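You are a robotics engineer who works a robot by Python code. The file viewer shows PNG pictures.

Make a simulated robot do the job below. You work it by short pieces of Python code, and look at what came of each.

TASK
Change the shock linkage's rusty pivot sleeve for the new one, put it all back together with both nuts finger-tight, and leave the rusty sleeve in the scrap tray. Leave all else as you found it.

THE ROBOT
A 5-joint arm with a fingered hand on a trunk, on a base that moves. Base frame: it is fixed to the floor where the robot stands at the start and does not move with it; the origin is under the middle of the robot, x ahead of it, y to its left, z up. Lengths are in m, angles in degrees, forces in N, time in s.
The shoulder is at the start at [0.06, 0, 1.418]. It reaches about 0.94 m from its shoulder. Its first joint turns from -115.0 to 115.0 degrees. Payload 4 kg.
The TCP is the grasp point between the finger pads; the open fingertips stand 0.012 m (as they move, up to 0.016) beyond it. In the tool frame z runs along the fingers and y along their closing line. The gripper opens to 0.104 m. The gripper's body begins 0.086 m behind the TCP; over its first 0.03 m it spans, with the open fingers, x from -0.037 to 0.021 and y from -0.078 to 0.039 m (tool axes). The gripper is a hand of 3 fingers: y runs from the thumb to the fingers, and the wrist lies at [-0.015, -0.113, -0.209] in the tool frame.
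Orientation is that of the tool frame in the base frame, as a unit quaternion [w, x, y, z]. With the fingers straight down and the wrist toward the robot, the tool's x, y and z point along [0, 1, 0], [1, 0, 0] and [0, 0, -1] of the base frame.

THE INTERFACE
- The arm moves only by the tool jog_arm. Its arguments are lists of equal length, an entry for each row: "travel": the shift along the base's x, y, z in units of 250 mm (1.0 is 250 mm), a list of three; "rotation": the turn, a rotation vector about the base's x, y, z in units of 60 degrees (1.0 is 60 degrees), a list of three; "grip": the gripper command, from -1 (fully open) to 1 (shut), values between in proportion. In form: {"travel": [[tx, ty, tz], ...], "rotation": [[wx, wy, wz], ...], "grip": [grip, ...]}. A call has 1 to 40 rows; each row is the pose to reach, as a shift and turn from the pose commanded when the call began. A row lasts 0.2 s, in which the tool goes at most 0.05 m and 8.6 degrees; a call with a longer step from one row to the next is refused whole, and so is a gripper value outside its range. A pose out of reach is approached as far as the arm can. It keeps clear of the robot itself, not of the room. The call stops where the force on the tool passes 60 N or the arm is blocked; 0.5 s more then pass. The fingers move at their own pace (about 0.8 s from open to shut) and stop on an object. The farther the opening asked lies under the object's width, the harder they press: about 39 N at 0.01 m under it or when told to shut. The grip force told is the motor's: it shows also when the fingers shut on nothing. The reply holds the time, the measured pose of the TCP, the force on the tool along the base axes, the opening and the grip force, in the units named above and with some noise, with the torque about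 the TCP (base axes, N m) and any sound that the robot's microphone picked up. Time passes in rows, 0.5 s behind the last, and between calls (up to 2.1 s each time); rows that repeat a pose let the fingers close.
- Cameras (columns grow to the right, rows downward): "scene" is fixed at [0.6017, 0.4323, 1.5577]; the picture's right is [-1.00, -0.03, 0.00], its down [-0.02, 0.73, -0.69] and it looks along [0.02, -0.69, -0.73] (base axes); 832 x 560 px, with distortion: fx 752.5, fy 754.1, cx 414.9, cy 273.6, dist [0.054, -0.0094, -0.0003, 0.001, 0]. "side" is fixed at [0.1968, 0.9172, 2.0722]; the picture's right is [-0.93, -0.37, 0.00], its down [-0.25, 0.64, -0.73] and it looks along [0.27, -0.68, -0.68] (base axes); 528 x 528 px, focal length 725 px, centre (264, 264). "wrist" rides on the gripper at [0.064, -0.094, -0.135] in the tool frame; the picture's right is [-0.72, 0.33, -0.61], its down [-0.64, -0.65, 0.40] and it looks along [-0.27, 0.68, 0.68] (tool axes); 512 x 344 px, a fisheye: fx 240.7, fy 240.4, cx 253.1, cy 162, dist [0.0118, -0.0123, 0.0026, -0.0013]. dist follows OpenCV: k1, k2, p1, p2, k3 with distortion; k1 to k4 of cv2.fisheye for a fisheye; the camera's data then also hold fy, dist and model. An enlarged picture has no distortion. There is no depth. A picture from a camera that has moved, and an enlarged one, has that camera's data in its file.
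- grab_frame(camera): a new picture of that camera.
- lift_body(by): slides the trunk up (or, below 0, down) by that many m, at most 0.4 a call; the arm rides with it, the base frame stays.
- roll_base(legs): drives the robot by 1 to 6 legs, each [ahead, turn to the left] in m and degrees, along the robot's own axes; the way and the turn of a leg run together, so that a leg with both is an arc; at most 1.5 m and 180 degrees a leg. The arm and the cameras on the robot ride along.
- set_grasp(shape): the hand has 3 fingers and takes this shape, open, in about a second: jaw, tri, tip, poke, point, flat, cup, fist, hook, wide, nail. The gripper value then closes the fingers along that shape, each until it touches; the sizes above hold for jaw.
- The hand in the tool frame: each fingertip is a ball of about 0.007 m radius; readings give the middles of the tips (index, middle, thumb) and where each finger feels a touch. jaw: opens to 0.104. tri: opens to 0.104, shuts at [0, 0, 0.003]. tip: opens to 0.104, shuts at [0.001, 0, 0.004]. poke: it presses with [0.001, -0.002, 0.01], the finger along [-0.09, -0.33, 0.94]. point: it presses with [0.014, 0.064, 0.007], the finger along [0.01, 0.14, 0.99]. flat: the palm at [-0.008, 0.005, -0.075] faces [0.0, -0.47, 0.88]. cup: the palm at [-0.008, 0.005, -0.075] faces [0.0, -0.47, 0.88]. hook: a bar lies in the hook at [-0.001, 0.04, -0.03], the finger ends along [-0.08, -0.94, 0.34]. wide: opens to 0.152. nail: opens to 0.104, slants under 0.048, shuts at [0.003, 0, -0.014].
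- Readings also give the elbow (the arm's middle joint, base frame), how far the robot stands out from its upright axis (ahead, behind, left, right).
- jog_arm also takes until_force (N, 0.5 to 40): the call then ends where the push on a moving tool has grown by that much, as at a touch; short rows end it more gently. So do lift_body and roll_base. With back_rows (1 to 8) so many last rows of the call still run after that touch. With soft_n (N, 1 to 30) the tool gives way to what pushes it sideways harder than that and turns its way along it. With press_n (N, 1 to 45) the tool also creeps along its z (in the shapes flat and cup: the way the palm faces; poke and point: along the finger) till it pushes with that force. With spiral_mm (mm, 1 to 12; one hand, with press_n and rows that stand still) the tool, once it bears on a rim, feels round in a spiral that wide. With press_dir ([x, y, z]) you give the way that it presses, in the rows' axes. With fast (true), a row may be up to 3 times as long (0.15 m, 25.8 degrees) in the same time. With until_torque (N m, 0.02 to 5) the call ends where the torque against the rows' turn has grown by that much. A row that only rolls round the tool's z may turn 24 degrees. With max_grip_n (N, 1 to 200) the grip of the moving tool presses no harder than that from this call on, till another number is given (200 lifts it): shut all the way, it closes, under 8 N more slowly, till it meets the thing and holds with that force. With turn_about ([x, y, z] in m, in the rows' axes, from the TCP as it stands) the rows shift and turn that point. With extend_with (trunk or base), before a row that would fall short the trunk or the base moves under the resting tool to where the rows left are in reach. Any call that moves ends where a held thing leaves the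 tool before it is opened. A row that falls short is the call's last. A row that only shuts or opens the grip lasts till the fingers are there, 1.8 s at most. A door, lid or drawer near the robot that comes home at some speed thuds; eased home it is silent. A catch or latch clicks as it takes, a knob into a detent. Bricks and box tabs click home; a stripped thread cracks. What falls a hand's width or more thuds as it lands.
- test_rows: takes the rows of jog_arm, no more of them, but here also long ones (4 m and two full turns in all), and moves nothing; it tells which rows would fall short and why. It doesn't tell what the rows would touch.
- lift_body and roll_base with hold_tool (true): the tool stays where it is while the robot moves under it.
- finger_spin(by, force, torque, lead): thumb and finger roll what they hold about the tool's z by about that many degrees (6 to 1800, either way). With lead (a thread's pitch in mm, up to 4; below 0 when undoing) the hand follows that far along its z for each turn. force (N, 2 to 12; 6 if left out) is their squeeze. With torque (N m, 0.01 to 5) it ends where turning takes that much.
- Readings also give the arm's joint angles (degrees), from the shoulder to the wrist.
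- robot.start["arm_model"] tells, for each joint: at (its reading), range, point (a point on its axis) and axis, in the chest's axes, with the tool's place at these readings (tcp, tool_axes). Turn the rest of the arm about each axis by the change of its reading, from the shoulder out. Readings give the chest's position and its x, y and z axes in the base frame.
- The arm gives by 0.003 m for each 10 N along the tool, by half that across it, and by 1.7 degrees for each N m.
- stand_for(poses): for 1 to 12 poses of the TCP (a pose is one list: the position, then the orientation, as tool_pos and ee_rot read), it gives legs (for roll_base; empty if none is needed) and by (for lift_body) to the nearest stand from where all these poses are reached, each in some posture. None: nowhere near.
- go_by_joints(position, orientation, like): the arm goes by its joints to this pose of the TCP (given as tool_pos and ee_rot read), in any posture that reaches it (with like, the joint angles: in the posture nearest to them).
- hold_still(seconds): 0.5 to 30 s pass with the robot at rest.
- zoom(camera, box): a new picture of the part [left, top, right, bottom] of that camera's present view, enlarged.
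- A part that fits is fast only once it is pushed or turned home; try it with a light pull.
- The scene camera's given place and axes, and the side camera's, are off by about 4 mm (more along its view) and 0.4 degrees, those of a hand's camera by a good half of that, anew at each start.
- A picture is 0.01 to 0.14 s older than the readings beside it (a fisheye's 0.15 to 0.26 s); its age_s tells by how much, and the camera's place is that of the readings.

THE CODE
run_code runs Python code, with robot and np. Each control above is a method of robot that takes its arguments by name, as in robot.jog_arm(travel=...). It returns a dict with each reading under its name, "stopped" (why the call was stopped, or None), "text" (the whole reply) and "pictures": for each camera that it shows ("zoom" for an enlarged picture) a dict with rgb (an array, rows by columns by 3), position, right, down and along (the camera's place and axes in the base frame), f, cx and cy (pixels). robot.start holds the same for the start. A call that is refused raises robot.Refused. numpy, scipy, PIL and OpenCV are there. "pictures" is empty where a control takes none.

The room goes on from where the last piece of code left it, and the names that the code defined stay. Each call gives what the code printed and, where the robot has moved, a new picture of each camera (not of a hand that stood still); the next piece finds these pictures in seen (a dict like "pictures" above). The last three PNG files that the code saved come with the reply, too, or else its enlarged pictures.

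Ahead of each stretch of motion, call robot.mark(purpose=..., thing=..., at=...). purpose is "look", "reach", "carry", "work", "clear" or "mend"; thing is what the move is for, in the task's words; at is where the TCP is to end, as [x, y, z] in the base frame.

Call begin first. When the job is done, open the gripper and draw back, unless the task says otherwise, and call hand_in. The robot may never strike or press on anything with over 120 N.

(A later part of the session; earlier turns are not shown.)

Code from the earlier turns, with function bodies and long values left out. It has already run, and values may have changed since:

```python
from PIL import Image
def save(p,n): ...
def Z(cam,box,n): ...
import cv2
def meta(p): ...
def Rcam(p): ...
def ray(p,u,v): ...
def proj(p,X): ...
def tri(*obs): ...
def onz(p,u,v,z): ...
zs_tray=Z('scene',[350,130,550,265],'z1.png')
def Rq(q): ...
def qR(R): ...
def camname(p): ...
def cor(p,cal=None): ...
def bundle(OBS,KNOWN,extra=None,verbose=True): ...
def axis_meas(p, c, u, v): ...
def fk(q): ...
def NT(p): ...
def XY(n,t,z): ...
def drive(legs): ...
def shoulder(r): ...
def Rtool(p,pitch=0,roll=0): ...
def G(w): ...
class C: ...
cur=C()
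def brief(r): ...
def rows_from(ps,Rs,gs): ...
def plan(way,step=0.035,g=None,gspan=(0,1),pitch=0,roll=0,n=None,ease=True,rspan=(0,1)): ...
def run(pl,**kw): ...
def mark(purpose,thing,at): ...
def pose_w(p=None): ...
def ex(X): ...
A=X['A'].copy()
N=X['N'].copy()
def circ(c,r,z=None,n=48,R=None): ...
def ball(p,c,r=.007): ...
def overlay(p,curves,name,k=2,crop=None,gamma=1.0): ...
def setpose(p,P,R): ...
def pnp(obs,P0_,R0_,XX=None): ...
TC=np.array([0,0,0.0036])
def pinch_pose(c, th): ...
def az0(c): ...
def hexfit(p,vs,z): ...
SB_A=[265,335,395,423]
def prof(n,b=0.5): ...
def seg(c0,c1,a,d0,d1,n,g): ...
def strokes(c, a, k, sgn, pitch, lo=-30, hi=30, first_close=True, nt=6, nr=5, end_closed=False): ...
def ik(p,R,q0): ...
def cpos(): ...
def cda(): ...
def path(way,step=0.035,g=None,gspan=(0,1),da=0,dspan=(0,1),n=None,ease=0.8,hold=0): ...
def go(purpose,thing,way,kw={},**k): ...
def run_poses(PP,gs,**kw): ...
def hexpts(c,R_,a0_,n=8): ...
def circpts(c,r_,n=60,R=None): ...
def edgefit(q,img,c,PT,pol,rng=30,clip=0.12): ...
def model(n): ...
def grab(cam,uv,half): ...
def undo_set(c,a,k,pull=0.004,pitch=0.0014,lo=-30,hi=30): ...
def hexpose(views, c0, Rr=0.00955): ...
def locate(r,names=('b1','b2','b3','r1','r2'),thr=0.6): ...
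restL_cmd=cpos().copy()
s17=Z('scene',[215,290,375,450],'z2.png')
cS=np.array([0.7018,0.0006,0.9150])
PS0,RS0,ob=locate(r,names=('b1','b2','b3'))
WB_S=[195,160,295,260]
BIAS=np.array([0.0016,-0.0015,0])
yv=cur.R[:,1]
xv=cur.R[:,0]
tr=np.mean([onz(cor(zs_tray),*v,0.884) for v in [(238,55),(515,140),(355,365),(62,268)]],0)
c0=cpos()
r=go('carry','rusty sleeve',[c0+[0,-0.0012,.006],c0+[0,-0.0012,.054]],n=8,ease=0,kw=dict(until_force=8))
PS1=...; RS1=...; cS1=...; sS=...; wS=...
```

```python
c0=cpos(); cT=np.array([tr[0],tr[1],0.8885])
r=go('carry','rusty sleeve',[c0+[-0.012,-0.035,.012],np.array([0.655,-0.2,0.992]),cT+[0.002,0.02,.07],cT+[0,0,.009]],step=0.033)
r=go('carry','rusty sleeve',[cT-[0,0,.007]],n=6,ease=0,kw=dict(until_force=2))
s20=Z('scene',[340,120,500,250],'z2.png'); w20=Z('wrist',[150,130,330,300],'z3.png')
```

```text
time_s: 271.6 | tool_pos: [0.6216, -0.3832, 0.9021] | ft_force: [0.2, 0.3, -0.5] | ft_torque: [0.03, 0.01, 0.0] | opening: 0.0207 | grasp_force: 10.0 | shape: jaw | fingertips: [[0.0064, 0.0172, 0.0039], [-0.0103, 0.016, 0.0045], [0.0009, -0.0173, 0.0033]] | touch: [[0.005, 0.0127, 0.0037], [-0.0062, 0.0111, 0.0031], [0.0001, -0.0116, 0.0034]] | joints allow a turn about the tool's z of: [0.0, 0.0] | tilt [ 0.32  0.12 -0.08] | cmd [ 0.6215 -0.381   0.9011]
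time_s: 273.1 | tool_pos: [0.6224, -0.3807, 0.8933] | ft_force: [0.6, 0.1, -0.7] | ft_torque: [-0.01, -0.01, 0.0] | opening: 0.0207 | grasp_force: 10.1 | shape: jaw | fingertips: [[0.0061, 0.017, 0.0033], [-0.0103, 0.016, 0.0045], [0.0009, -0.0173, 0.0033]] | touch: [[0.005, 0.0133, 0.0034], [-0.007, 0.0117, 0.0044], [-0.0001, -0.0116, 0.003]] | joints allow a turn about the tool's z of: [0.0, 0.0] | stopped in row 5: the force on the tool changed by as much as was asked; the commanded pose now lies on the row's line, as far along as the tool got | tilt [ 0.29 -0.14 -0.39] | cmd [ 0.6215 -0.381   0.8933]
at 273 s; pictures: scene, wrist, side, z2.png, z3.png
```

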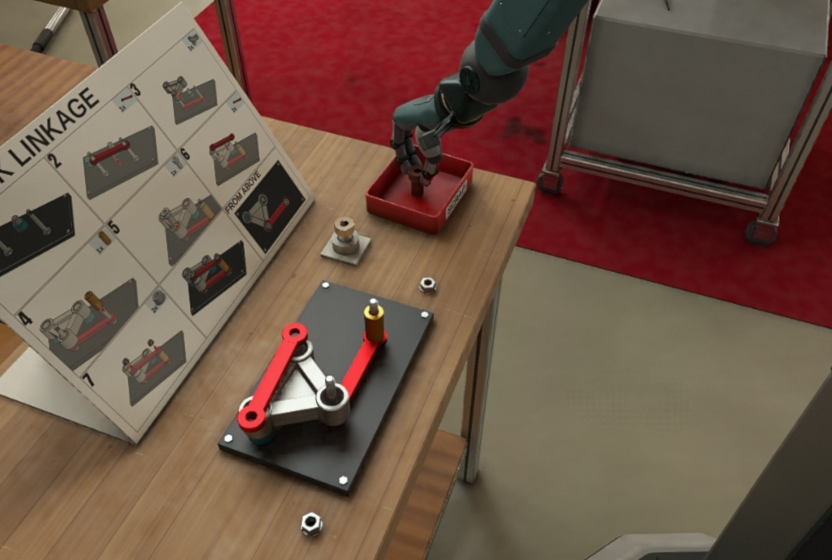

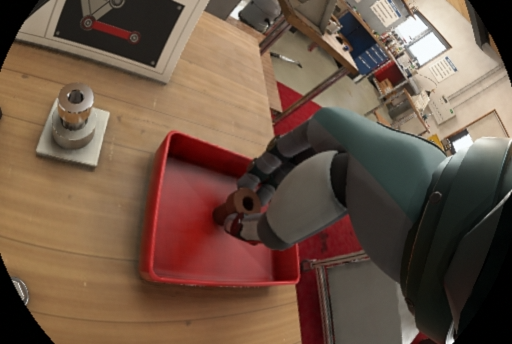

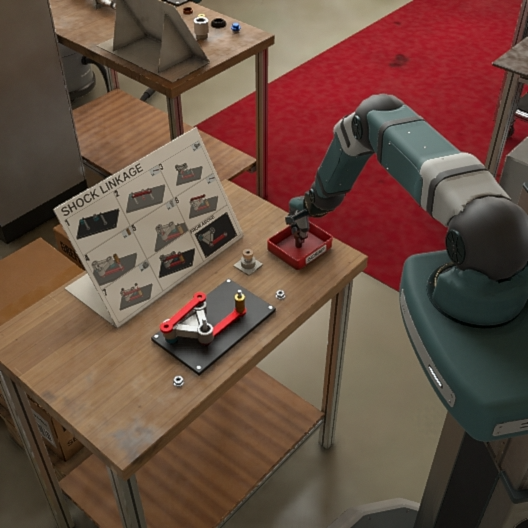

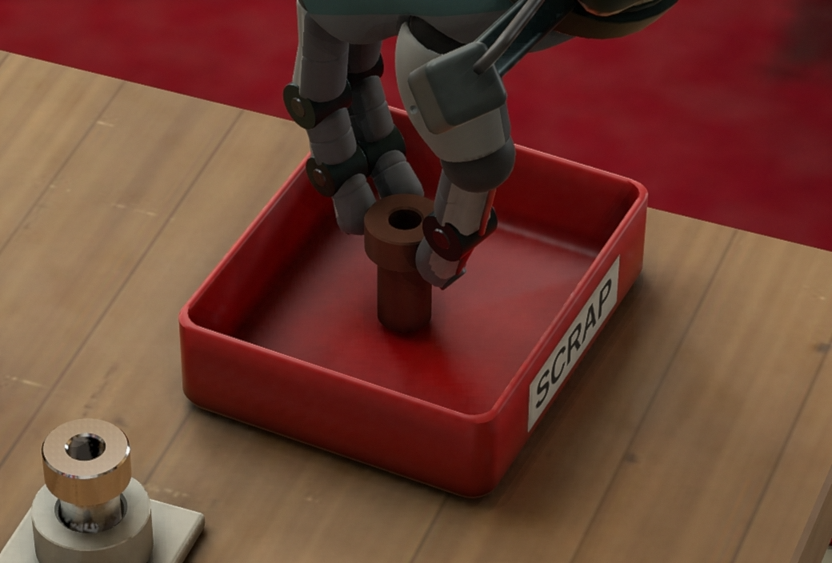

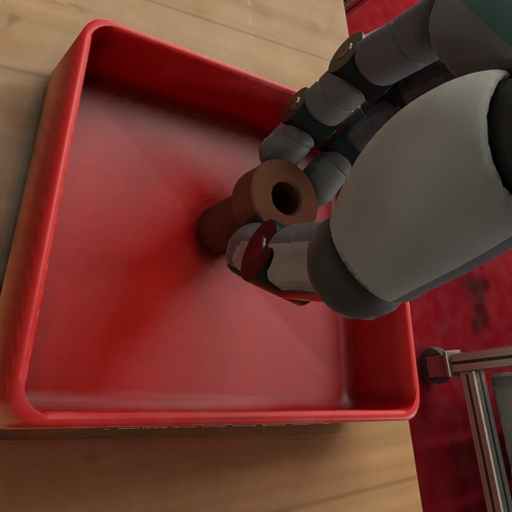

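```python
c0=cpos(); mark('clear','rusty sleeve',cur.p+[0,0,.002])
r=run_poses([pinch_pose(c0+[0,0,.0003],az0(c0)),pinch_pose(c0+[0,0,.001],az0(c0))],[G(0.032),G(0.040)])
Rz=Rtool(N); cN=N-Rz@[-0.0031,0.002,0]+[0.0008,0.001,0]; cN[2]=0.8935; print(cN,az0(cN))
c0=cpos()
r=go('reach','new sleeve',[c0+[0,0,.024],(c0+cN)/2*[1,1,0]+[0,0,0.935],cN+[-0.003,-0.003,.035],cN+[0,0,.018]],step=0.024,g=G(0.042),hold=2)
Pv,Rv,ob=locate(r); print('pinch',Pv+Rv@TC,'cmd',cpos(),'N in tool',Rv.T@(N-Pv)+BIAS)
s21=Z('scene',[280,175,410,275],'z2.png'); w21=Z('wrist',WB_S,'z3.png'); print(proj(cor(setpose(w21,Pv,Rv)),N))
```

```text
time_s: 274.6 | tool_pos: [0.622, -0.381, 0.8935] | ft_force: [-0.2, 0.5, -0.2] | ft_torque: [-0.01, 0.02, 0.01] | opening: 0.0398 | grasp_force: 0.1 | shape: jaw | fingertips: [[0.0061, 0.0262, 0.004], [-0.0108, 0.0267, 0.0042], [-0.0007, -0.0285, 0.0029]] | joints allow a turn about the tool's z of: [0.0, 0.0] | tilt [ 0.15 -0.07 -0.34] | cmd [ 0.6215 -0.381   0.8943]
[ 0.7177 -0.2691  0.8935] -36.81070401085711
time_s: 277.6 | tool_pos: [0.7166, -0.2663, 0.9135] | ft_force: [-0.3, 0.2, 0.2] | mean force: [0.06, 0.14, -0.07] | ft_torque: [0.04, 0.01, -0.03] | opening: 0.0421 | grasp_force: 0.2 | shape: jaw | fingertips: [[0.0058, 0.0277, 0.004], [-0.0113, 0.0286, 0.0041], [0.0, -0.0291, 0.0027]] | joints allow a turn about the tool's z of: [0.0, 0.0] | tilt [ 0.31 -0.1  -0.35] | cmd [ 0.7177 -0.2691  0.9151]
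b1 0.88; pnp [ 0.7186 -0.2681  0.9141] [ 0.31 -0.1  -0.33] res [-0.  0.]
pinch [ 0.7186 -0.2681  0.9105] cmd [ 0.7177 -0.2691  0.9115] N in tool [-0.0042  0.0003  0.0179]
[223.0874 265.4163]
at 278 s; pictures: scene, wrist, side, z2.png, z3.png
```

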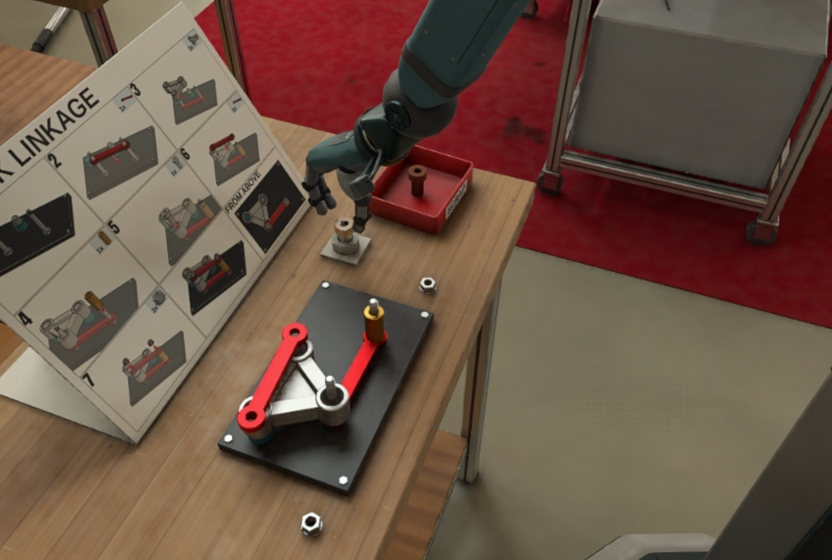

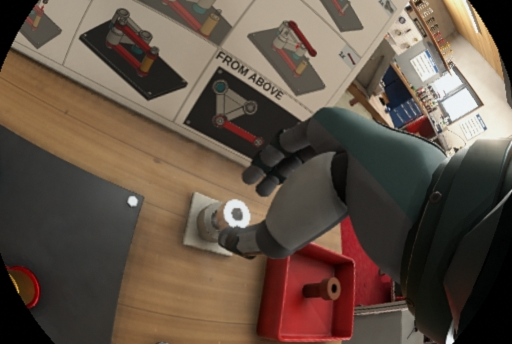

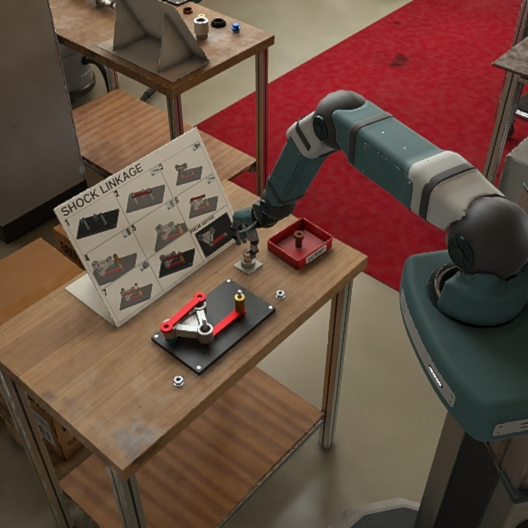

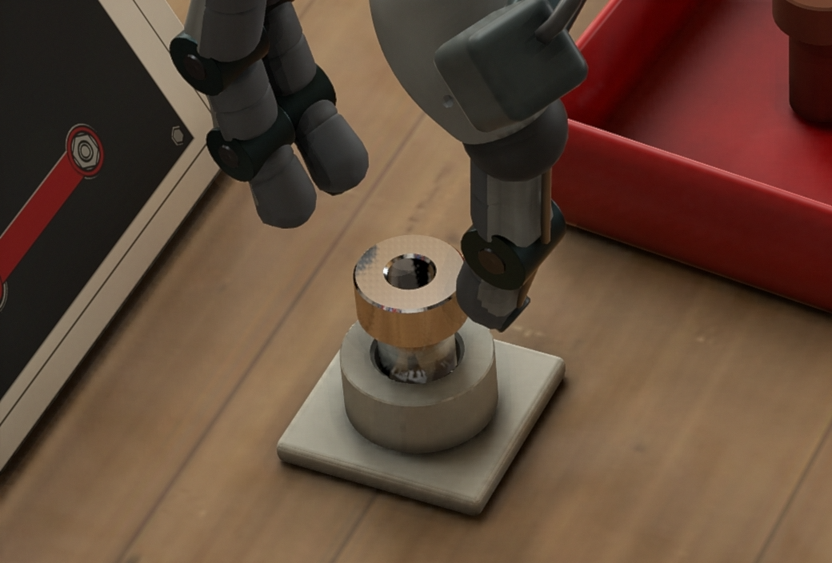

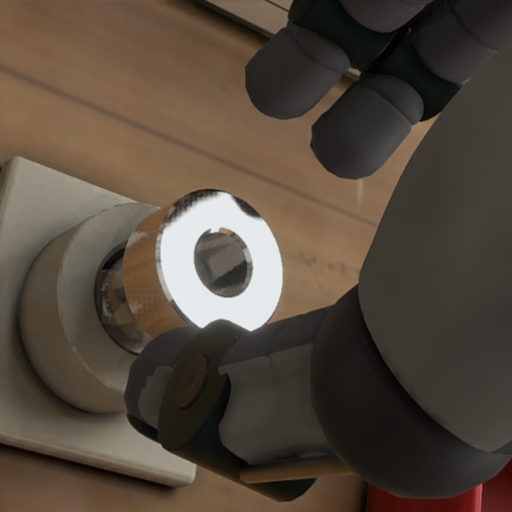

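```python
Pv,Rv=pnp(ob+[('N',w21,223,262)],np.array(r['tool_pos']),Rq(r['ee_rot']))
nt=Rv.T@(N-Pv)+BIAS; print('N in tool',nt)
want=np.array([-0.0017,0.0005,-0.0002])
d=cur.R@(nt-want); print(d)
tgt=cpos()+d; tgt[2]=np.clip(tgt[2],0.8915,0.8955)
r=go('reach','new sleeve',[tgt],n=4,hold=1)
w22=Z('wrist',WB_S,'z3.png'); s22=Z('scene',[280,175,410,275],'z2.png')
```

```text
pnp [ 0.7181 -0.268   0.9141] [ 0.38 -0.24 -0.58] res [ 0.  -0.3 -0.   0.3]
N in tool [-0.004   0.0008  0.0179]
[-0.0011 -0.002  -0.0181]
time_s: 278.9 | tool_pos: [0.716, -0.2682, 0.8976] | ft_force: [-0.1, 0.9, 0.5] | ft_torque: [0.01, 0.0, 0.0] | opening: 0.0421 | grasp_force: 0.1 | shape: jaw | fingertips: [[0.0058, 0.0277, 0.004], [-0.0113, 0.0286, 0.0041], [0.0, -0.0291, 0.0027]] | joints allow a turn about the tool's z of: [0.0, 0.0] | tilt [ 0.26  0.   -0.34] | cmd [ 0.7165 -0.271   0.897 ]
at 279 s; pictures: scene, wrist, side, z3.png, z2.png
```

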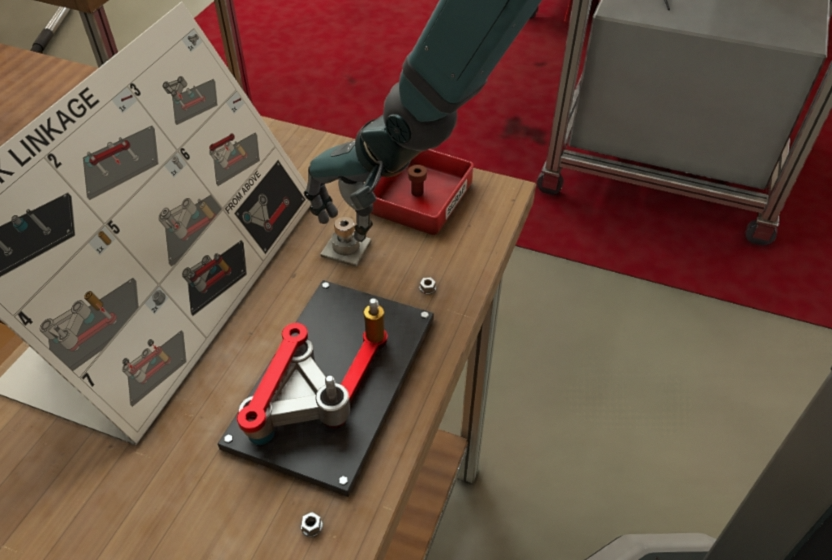

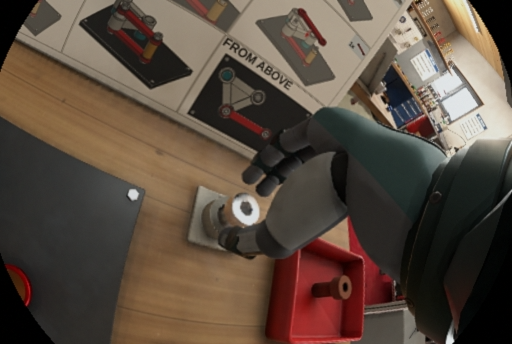

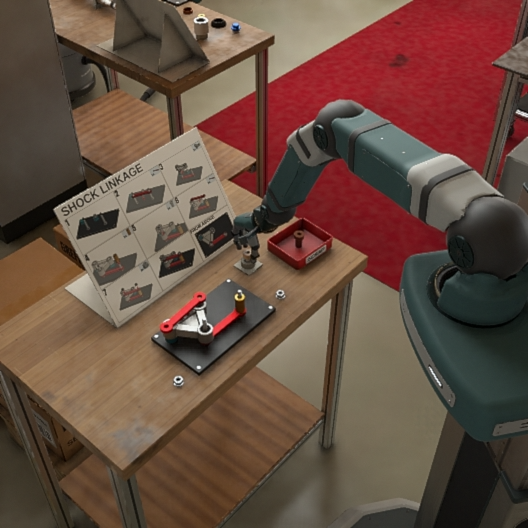

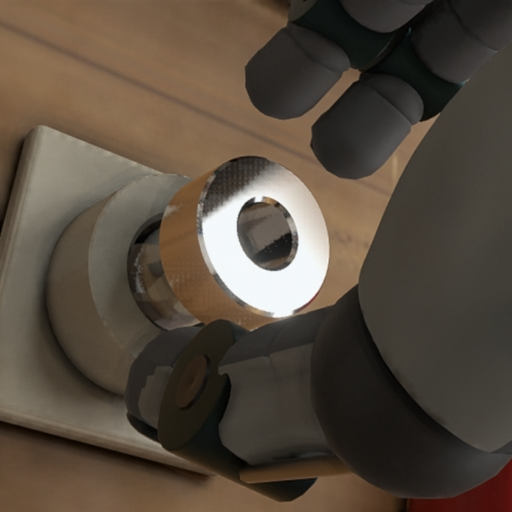

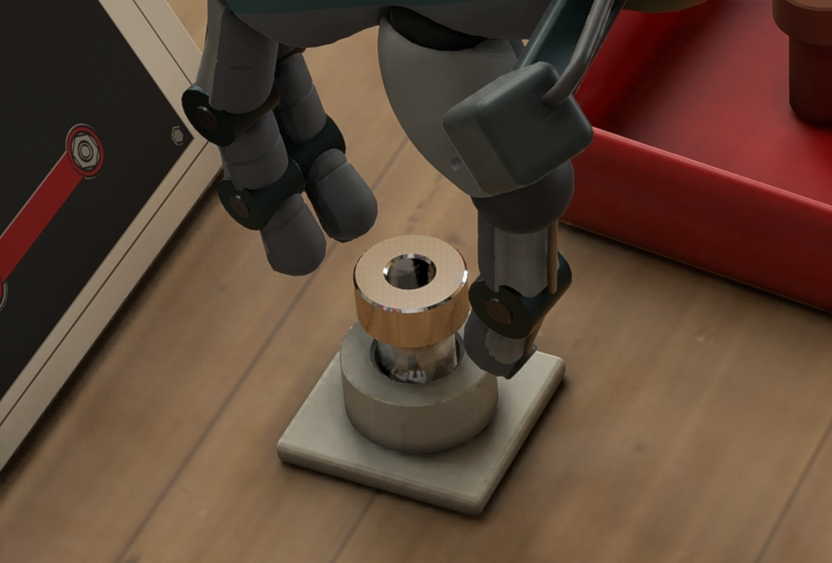

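```python
Pv,Rv,ob=locate(r,names=('b1',))
Pv,Rv=pnp(ob+[('N',w22,267,234)],np.array(r['tool_pos']),Rq(r['ee_rot']))
nt=Rv.T@(N-Pv)+BIAS; print('N in tool',nt)
d=cur.R@(nt-want); print(d)
if np.linalg.norm(d)<0.006:
    tgt=cpos()+d*0.9
    r=go('reach','new sleeve',[tgt],n=2,ease=0,g=G(0.034))
    r=run_poses([(cur.p,cur.R)]*2,[G(0.015)]*2,max_grip_n=10)
w23=Z('wrist',WB_S,'z3.png'); s23=Z('scene',[280,175,410,275],'z2.png')
```

```text
b1 0.86; pnp [ 0.7179 -0.2707  0.8983] [ 0.26 -0.   -0.26] res [0. 0.]
pnp [ 0.7178 -0.2708  0.8978] [ 0.31 -0.09 -0.43] res [ 0.  -0.2 -0.   0.2]
N in tool [-0.0015 -0.0006  0.0016]
[-0.0008  0.0009 -0.0018]
time_s: 280.1 | tool_pos: [0.7149, -0.2683, 0.896] | ft_force: [0.0, -0.2, -0.4] | ft_torque: [-0.03, 0.04, -0.03] | opening: 0.0316 | grasp_force: 0.1 | shape: jaw | fingertips: [[0.0056, 0.0225, 0.0044], [-0.0106, 0.0242, 0.0039], [-0.0002, -0.0221, 0.003]] | joints allow a turn about the tool's z of: [0.0, 0.0] | tilt [ 0.26 -0.   -0.27] | cmd [ 0.7158 -0.2702  0.8954]
time_s: 281.3 | tool_pos: [0.715, -0.2683, 0.8957] | ft_force: [0.5, 0.1, -1.4] | mean force: [-0.18, 0.02, 0.16] | ft_torque: [-0.02, 0.01, 0.02] | opening: 0.0219 | grasp_force: 8.4 | shape: jaw | fingertips: [[0.0068, 0.0171, 0.004], [-0.0108, 0.0172, 0.0039], [-0.0005, -0.0164, 0.0031]] | touch: [[0.0045, 0.0133, 0.0038], [-0.0071, 0.012, 0.0032], [0.0007, -0.012, 0.0033]] | joints allow a turn about the tool's z of: [0.0, 0.0] | tilt [ 0.26 -0.   -0.28] | cmd [ 0.7158 -0.2702  0.8954]
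at 281 s; pictures: scene, wrist, side, z3.png, z2.png
```

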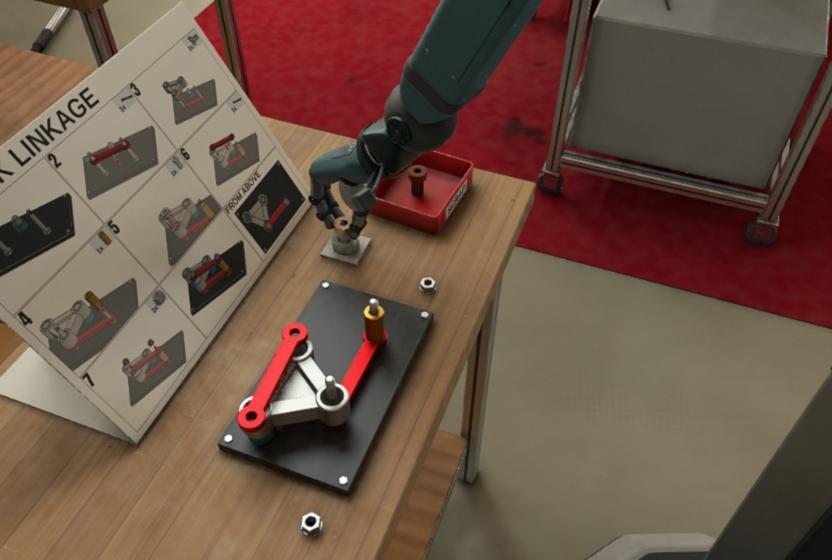

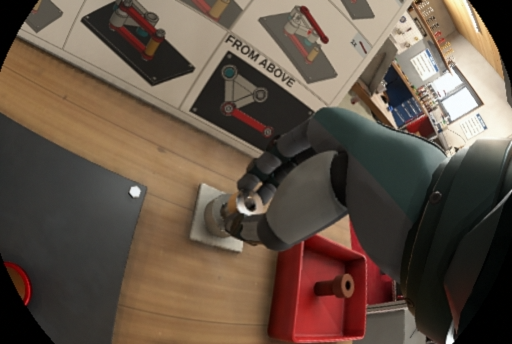

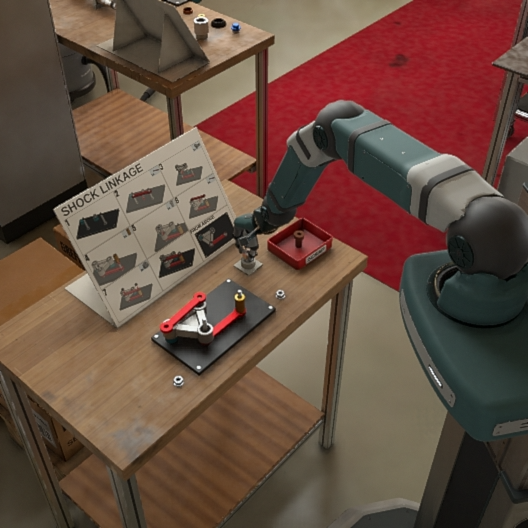

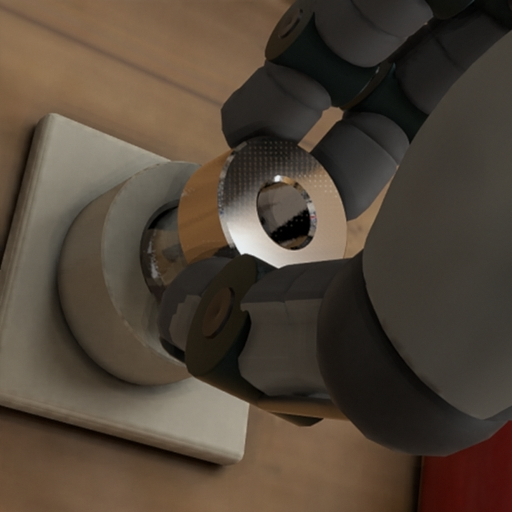

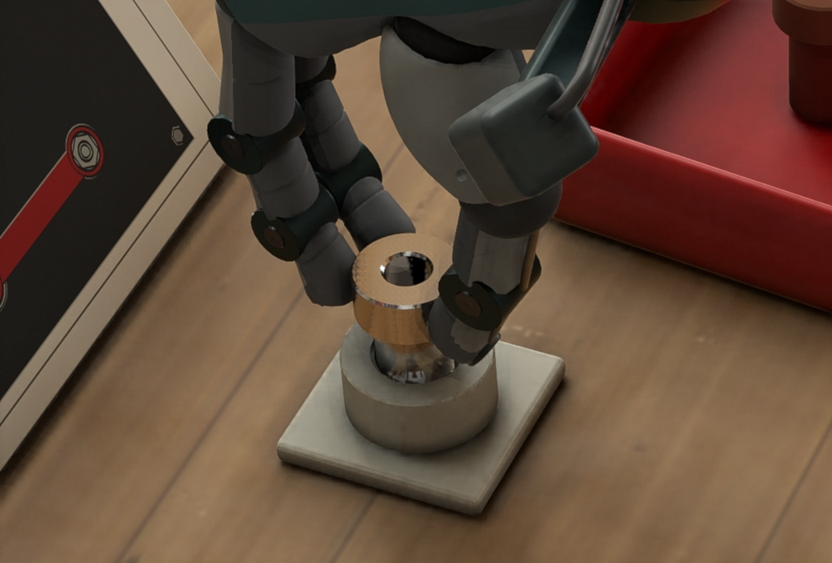

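```python
c0=cpos()
r=go('carry','new sleeve',[c0+[0,0,.021]],n=4,ease=0,kw=dict(until_force=6))
if not r['stopped']:
    c0=cpos(); hS=cS1+[-0.0003,-0.0008,0.0]
    r=go('carry','new sleeve',[c0+[0,0.003,.035],np.array([0.71,-0.17,0.995]),hS+[0,-0.02,.014],hS],step=0.028,hold=2)
    Pv,Rv,ob=locate(r,names=('b1','b2','b3')); print(PS1)
w24=Z('wrist',WB_S,'z3.png'); s24=Z('scene',[265,315,395,425],'z2.png'); d24=Z('side',[160,260,248,348],'z1.png')
```

```text
time_s: 282.6 | tool_pos: [0.7136, -0.2693, 0.9166] | ft_force: [0.5, 0.1, -1.2] | ft_torque: [0.01, -0.01, -0.01] | opening: 0.0203 | grasp_force: 9.9 | shape: jaw | fingertips: [[0.0068, 0.0171, 0.004], [-0.0108, 0.0172, 0.0039], [-0.0005, -0.0164, 0.0031]] | touch: [[0.0031, 0.013, 0.0044], [-0.0078, 0.0125, 0.0037], [0.0005, -0.0107, 0.0032]] | joints allow a turn about the tool's z of: [0.0, 0.0] | tilt [ 0.21  0.1  -0.13] | cmd [ 0.7158 -0.2702  0.9164]
time_s: 286.5 | tool_pos: [0.6995, 0.0005, 0.985] | ft_force: [-0.5, 0.3, -1.4] | mean force: [0.04, -0.1, -0.64] | ft_torque: [0.02, 0.0, -0.01] | opening: 0.0203 | grasp_force: 10.4 | shape: jaw | fingertips: [[0.0068, 0.0171, 0.004], [-0.0108, 0.0172, 0.0039], [-0.0005, -0.0164, 0.0031]] | touch: [[0.0045, 0.0132, 0.0039], [-0.0077, 0.0131, 0.0035], [0.0006, -0.0108, 0.002]] | joints allow a turn about the tool's z of: [0.0, 0.0] | tilt [ 0.23 -0.11 -0.11] | cmd [ 0.7007 -0.0004  0.9846]
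b1 0.94; b2 0.94; b3 0.93; pnp [ 0.6993 -0.0004  0.9835] [ 0.17 -0.09 -0.08] res [ 0.1  0.5  0.1 -0.3 -0.2 -0. ]
[ 0.7006 -0.0001  0.983 ]
at 287 s; pictures: scene, wrist, side, z3.png, z2.png, z1.png
```

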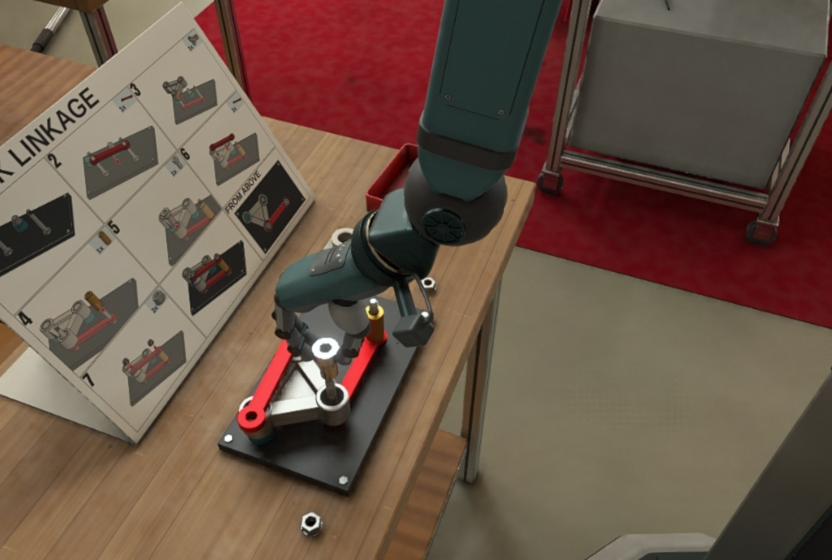

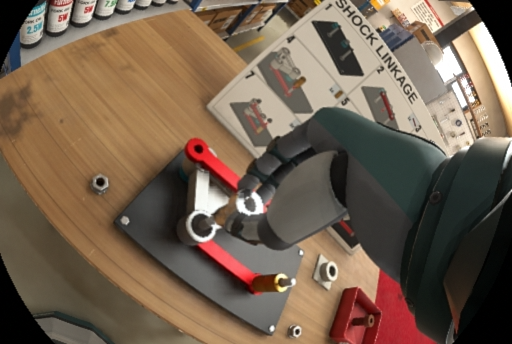

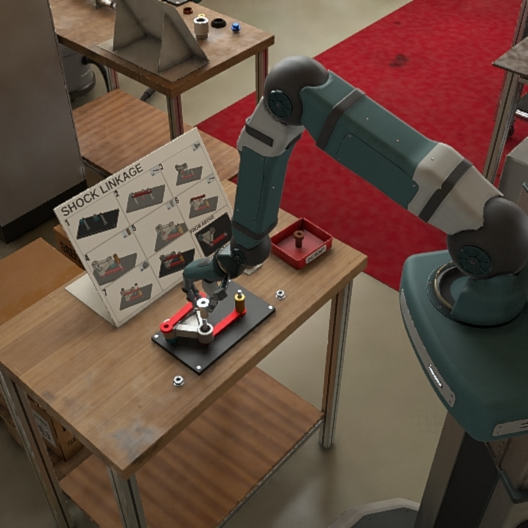

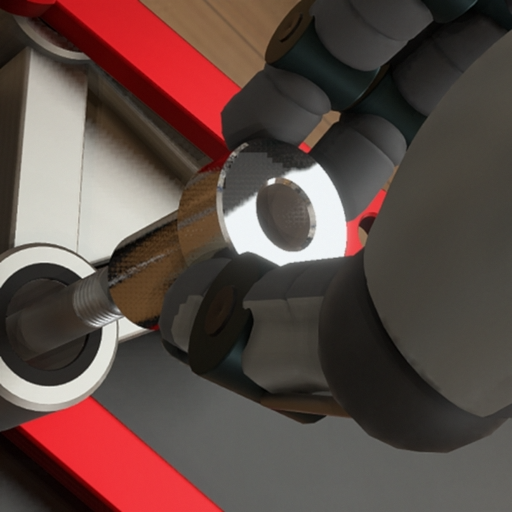

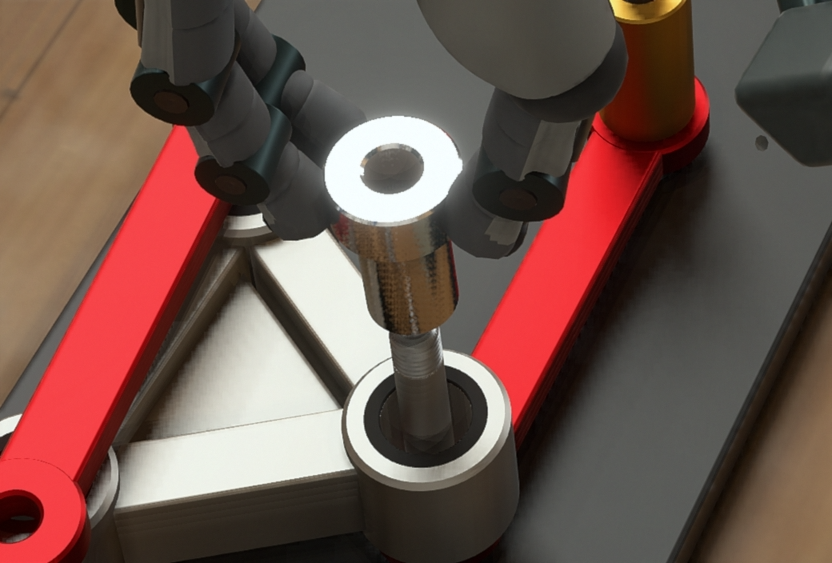

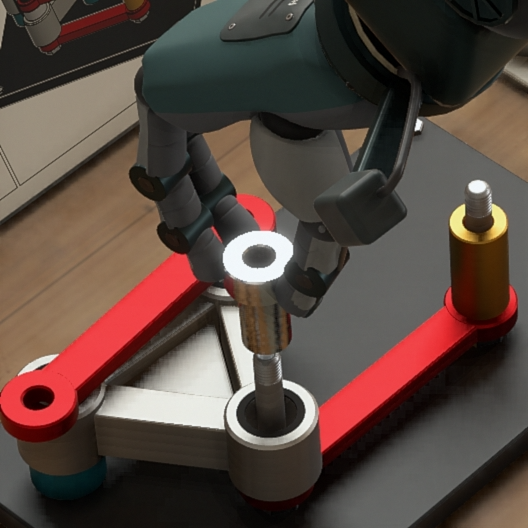

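```python
q24=setpose(w24,Pv,Rv)
T,e=tri((cor(s24),393,168),(cor(d24),259,256),(cor(q24),286,214)); print('top',T,e,'offset',T-A)
qS=setpose(wS,PS1,RS1); T0,e0=tri((cor(sS),386,176),(cor(qS),275,209)); print('rusty top',T0,e0,T0-A)
cv=[circ(T,.013),circ(T-[0,0,.012],.013),circ(T-[0,0,.040],.009),circ(A,.0047,0.934),circ(A,.0121,0.9055)]
overlay(s24,cv,'z2.png',crop=(290,90,540,500),gamma=.7); overlay(q24,cv,'z3.png',crop=(0,110,380,420),gamma=.7); overlay(d24,cv,'z1.png',k=3,crop=(200,210,340,460),gamma=.7)
```

```text
top [ 0.7015 -0.0034  0.9869] [0.0001 0.0003 0.0003] offset [-0.0005  0.      0.0481]
rusty top [ 0.7024 -0.001   0.9869] [0.0005 0.0005] [0.0005 0.0024 0.0481]
at 287 s; pictures: z2.png, z3.png, z1.png
```

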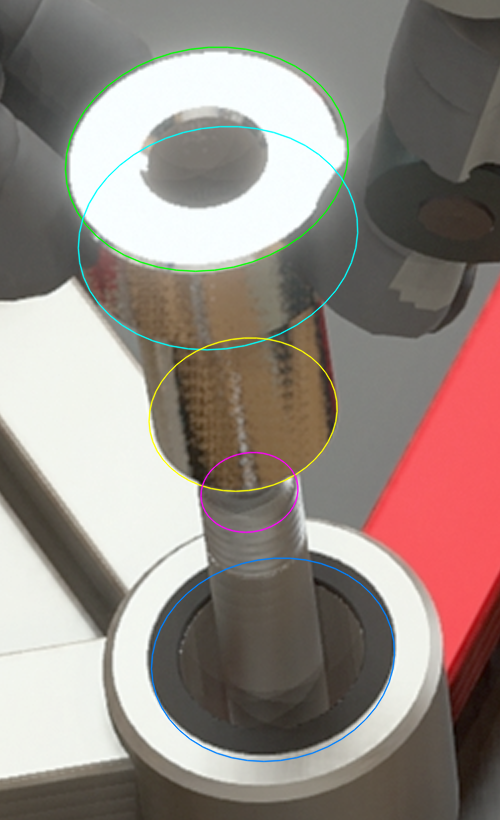

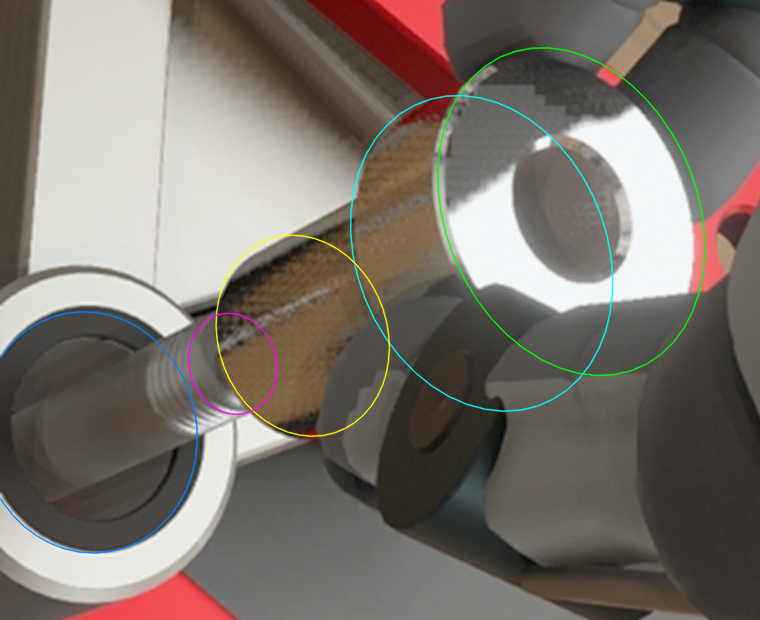

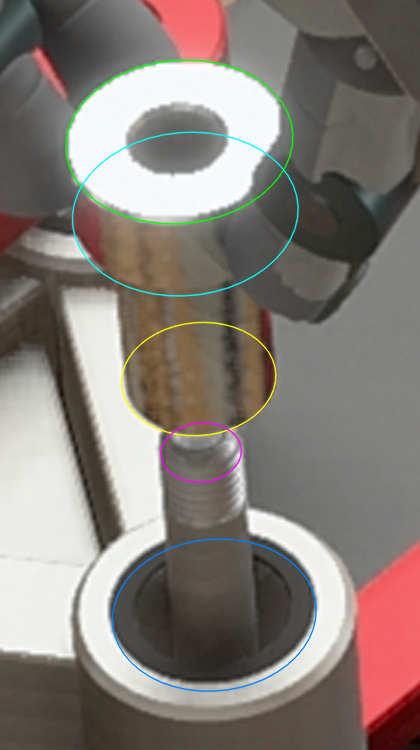

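```python
c0=cpos()
r=go('carry','new sleeve',[c0+[0.0007,-0.0003,-0.030]],n=8,ease=0,hold=2,kw=dict(until_force=3.5))
w25=Z('wrist',WB_S,'z3.png'); s25=Z('scene',[265,315,395,425],'z2.png')
```

```text
time_s: 288.8 | tool_pos: [0.7005, 0.0002, 0.9546] | ft_force: [0.5, 1.9, -0.8] | mean force: [-0.31, 1.73, 0.26] | ft_torque: [0.01, 0.02, -0.03] | opening: 0.0196 | grasp_force: 10.0 | shape: jaw | fingertips: [[0.0068, 0.0171, 0.004], [-0.011, 0.017, 0.0038], [0.001, -0.0174, 0.0029]] | touch: [[0.0037, 0.0131, 0.0042], [-0.0081, 0.0118, 0.0038], [0.0, -0.0122, 0.0032]] | joints allow a turn about the tool's z of: [0.0, 0.0] | tilt [ 0.18  0.14 -0.27] | cmd [ 0.7014 -0.0007  0.9546]
at 289 s; pictures: scene, wrist, side, z3.png, z2.png
```

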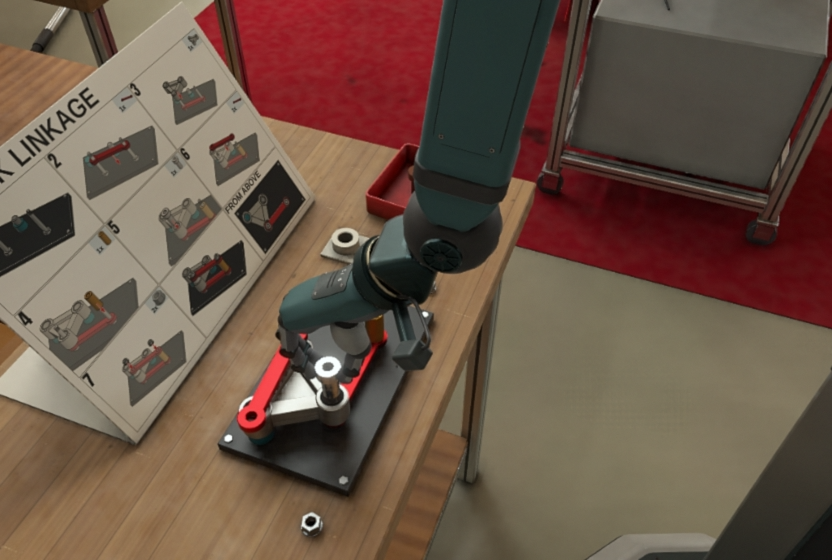

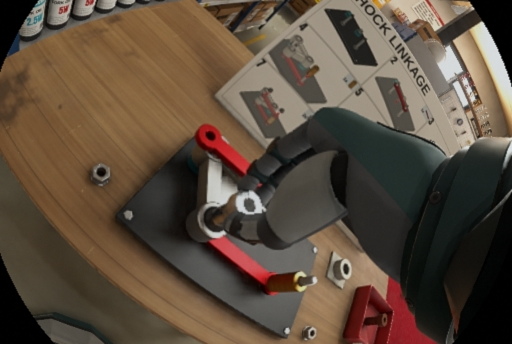

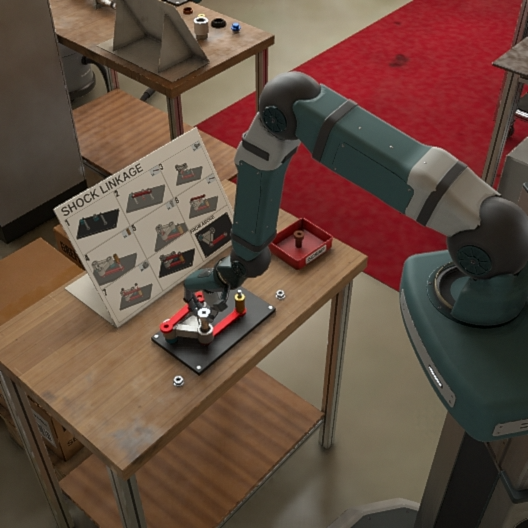

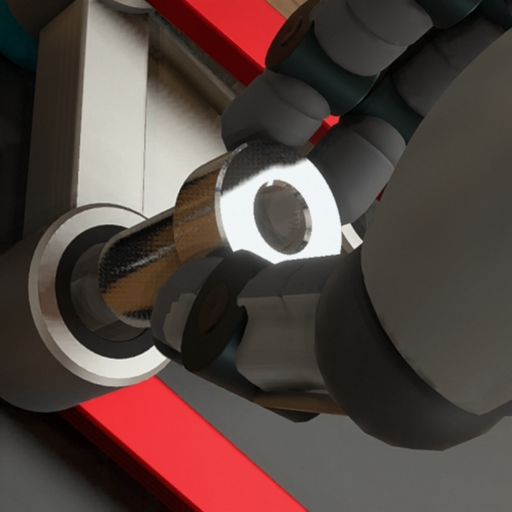

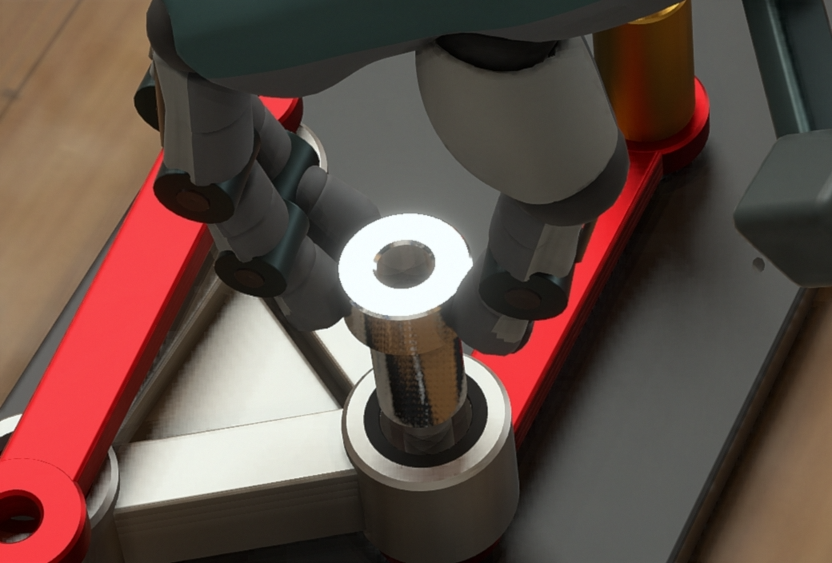

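```python
c0=cpos()
r=go('work','new sleeve',[c0+[0,0.0009,-0.006],c0+[0,0.0009,-0.041]],n=11,ease=0,kw=dict(until_force=5))
w26=Z('wrist',WB_S,'z3.png'); s26=Z('scene',SB_A,'z2.png')
```

```text
time_s: 291.7 | tool_pos: [0.7006, 0.0015, 0.92] | ft_force: [0.7, 3.1, 1.6] | ft_torque: [-0.01, 0.01, 0.0] | opening: 0.021 | grasp_force: 10.2 | shape: jaw | fingertips: [[0.0065, 0.0163, 0.0046], [-0.0109, 0.0157, 0.0027], [0.0005, -0.0179, 0.0031]] | touch: [[0.0039, 0.0122, 0.0029], [-0.0078, 0.0135, 0.0068], [-0.0008, -0.0119, 0.0035]] | joints allow a turn about the tool's z of: [0.0, 0.0] | stopped in row 11: the force on the tool changed by as much as was asked; the commanded pose now lies on the row's line, as far along as the tool got | tilt [ 0.09  0.07 -0.25] | cmd [0.7014 0.0002 0.92  ]
at 292 s; pictures: scene, wrist, side, z3.png, z2.png
```

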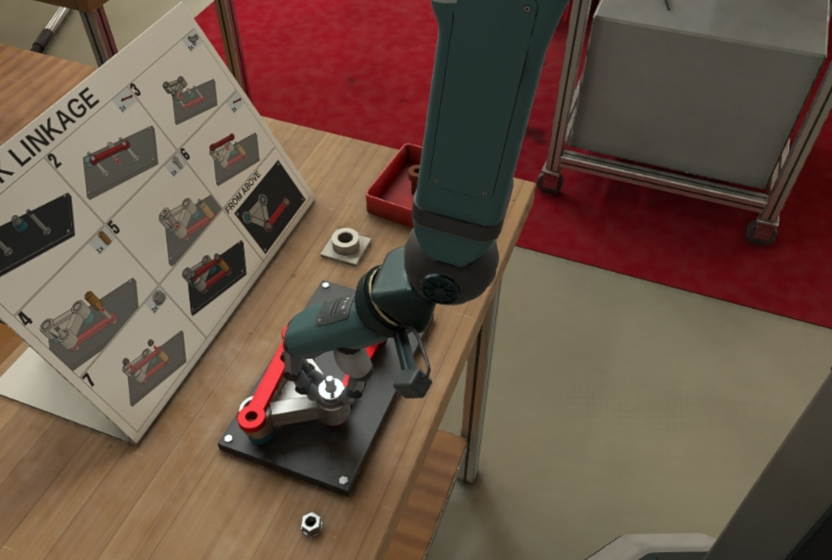

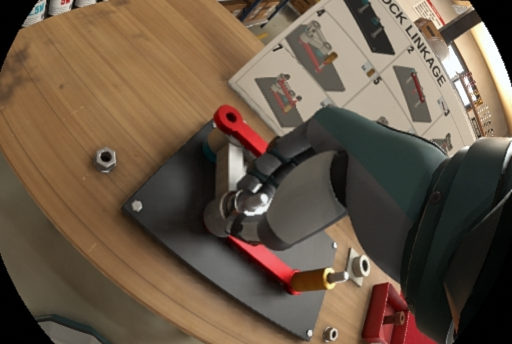

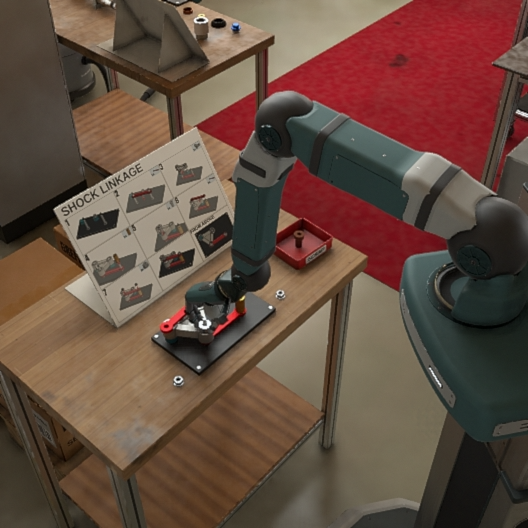

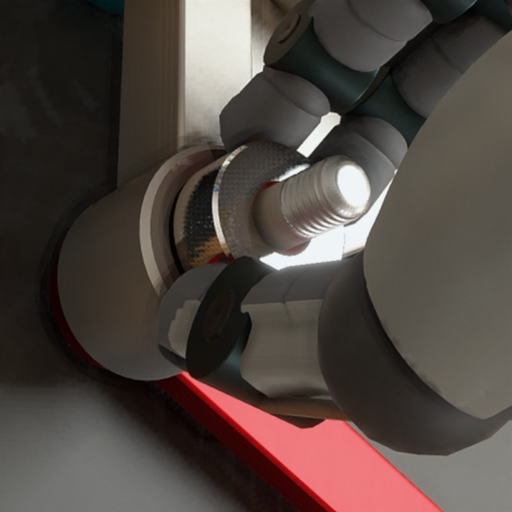

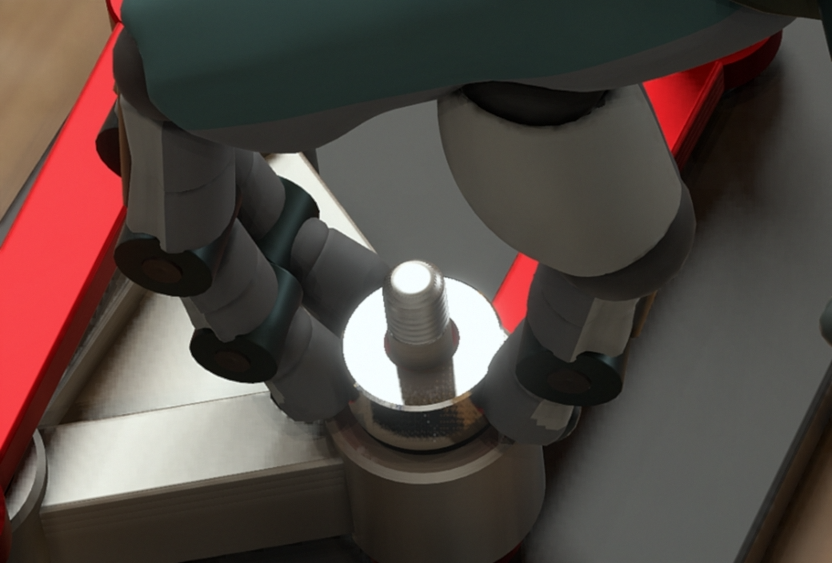

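```python
c0=cpos(); mark('clear','new sleeve',cur.p+[0,0,.002])
r=run_poses([pinch_pose(c0+[0,0.0005,.0007],az0(c0)),pinch_pose(c0+[0,0.0005,.002],az0(c0))],[G(0.032),G(0.038)])
c0=cpos(); print(restL_cmd)
r=go('reach','upper link',[c0+[0,0,.028],(c0+restL_cmd)/2*[1,1,0]+[0,0,0.960],restL_cmd+[-0.003,0,.034],restL_cmd+[0,0,.016]],step=0.018,g=G(0.030),gspan=(0.3,0.7),hold=2)
s27=Z('scene',[215,290,375,450],'z2.png'); w27=Z('wrist',[150,130,340,300],'z3.png')
Image.fromarray(np.hstack([cv2.resize(s17['rgb'][280:500,460:640],None,fx=3,fy=3),cv2.resize(s27['rgb'][280:500,460:640],None,fx=3,fy=3)])).save('z1.png')
Pv,Rv,ob=locate(r,names=('b1','b2','b3'))
```

```text
time_s: 293.0 | tool_pos: [0.7007, -0.0003, 0.9212] | ft_force: [0.0, -1.1, -0.5] | ft_torque: [0.01, -0.01, 0.02] | opening: 0.0366 | grasp_force: 0.0 | shape: jaw | fingertips: [[0.0062, 0.0252, 0.0043], [-0.0102, 0.0253, 0.0035], [-0.0006, -0.0266, 0.003]] | joints allow a turn about the tool's z of: [0.0, 0.0] | tilt [-0.02 -0.16 -0.22] | cmd [0.7014 0.0007 0.922 ]
[ 0.7631 -0.0238  0.912 ]
time_s: 295.5 | tool_pos: [0.7623, -0.0242, 0.9313] | ft_force: [-0.1, 0.4, -0.2] | mean force: [0.26, -0.39, -0.2] | ft_torque: [0.0, 0.03, 0.0] | opening: 0.0305 | grasp_force: 0.0 | shape: jaw | fingertips: [[0.0061, 0.0217, 0.0044], [-0.0118, 0.0224, 0.0045], [0.0, -0.0235, 0.0024]] | joints allow a turn about the tool's z of: [0.0, 0.0] | tilt [-0.07  0.09  0.06] | cmd [ 0.7631 -0.0238  0.9316]
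b1 0.94; b3 0.94; pnp [ 0.7622 -0.0257  0.9296] [-0.07  0.09  0.25] res [ 0. -0. -0.  0.]
at 296 s; pictures: scene, wrist, side, z2.png, z3.png, z1.png
```

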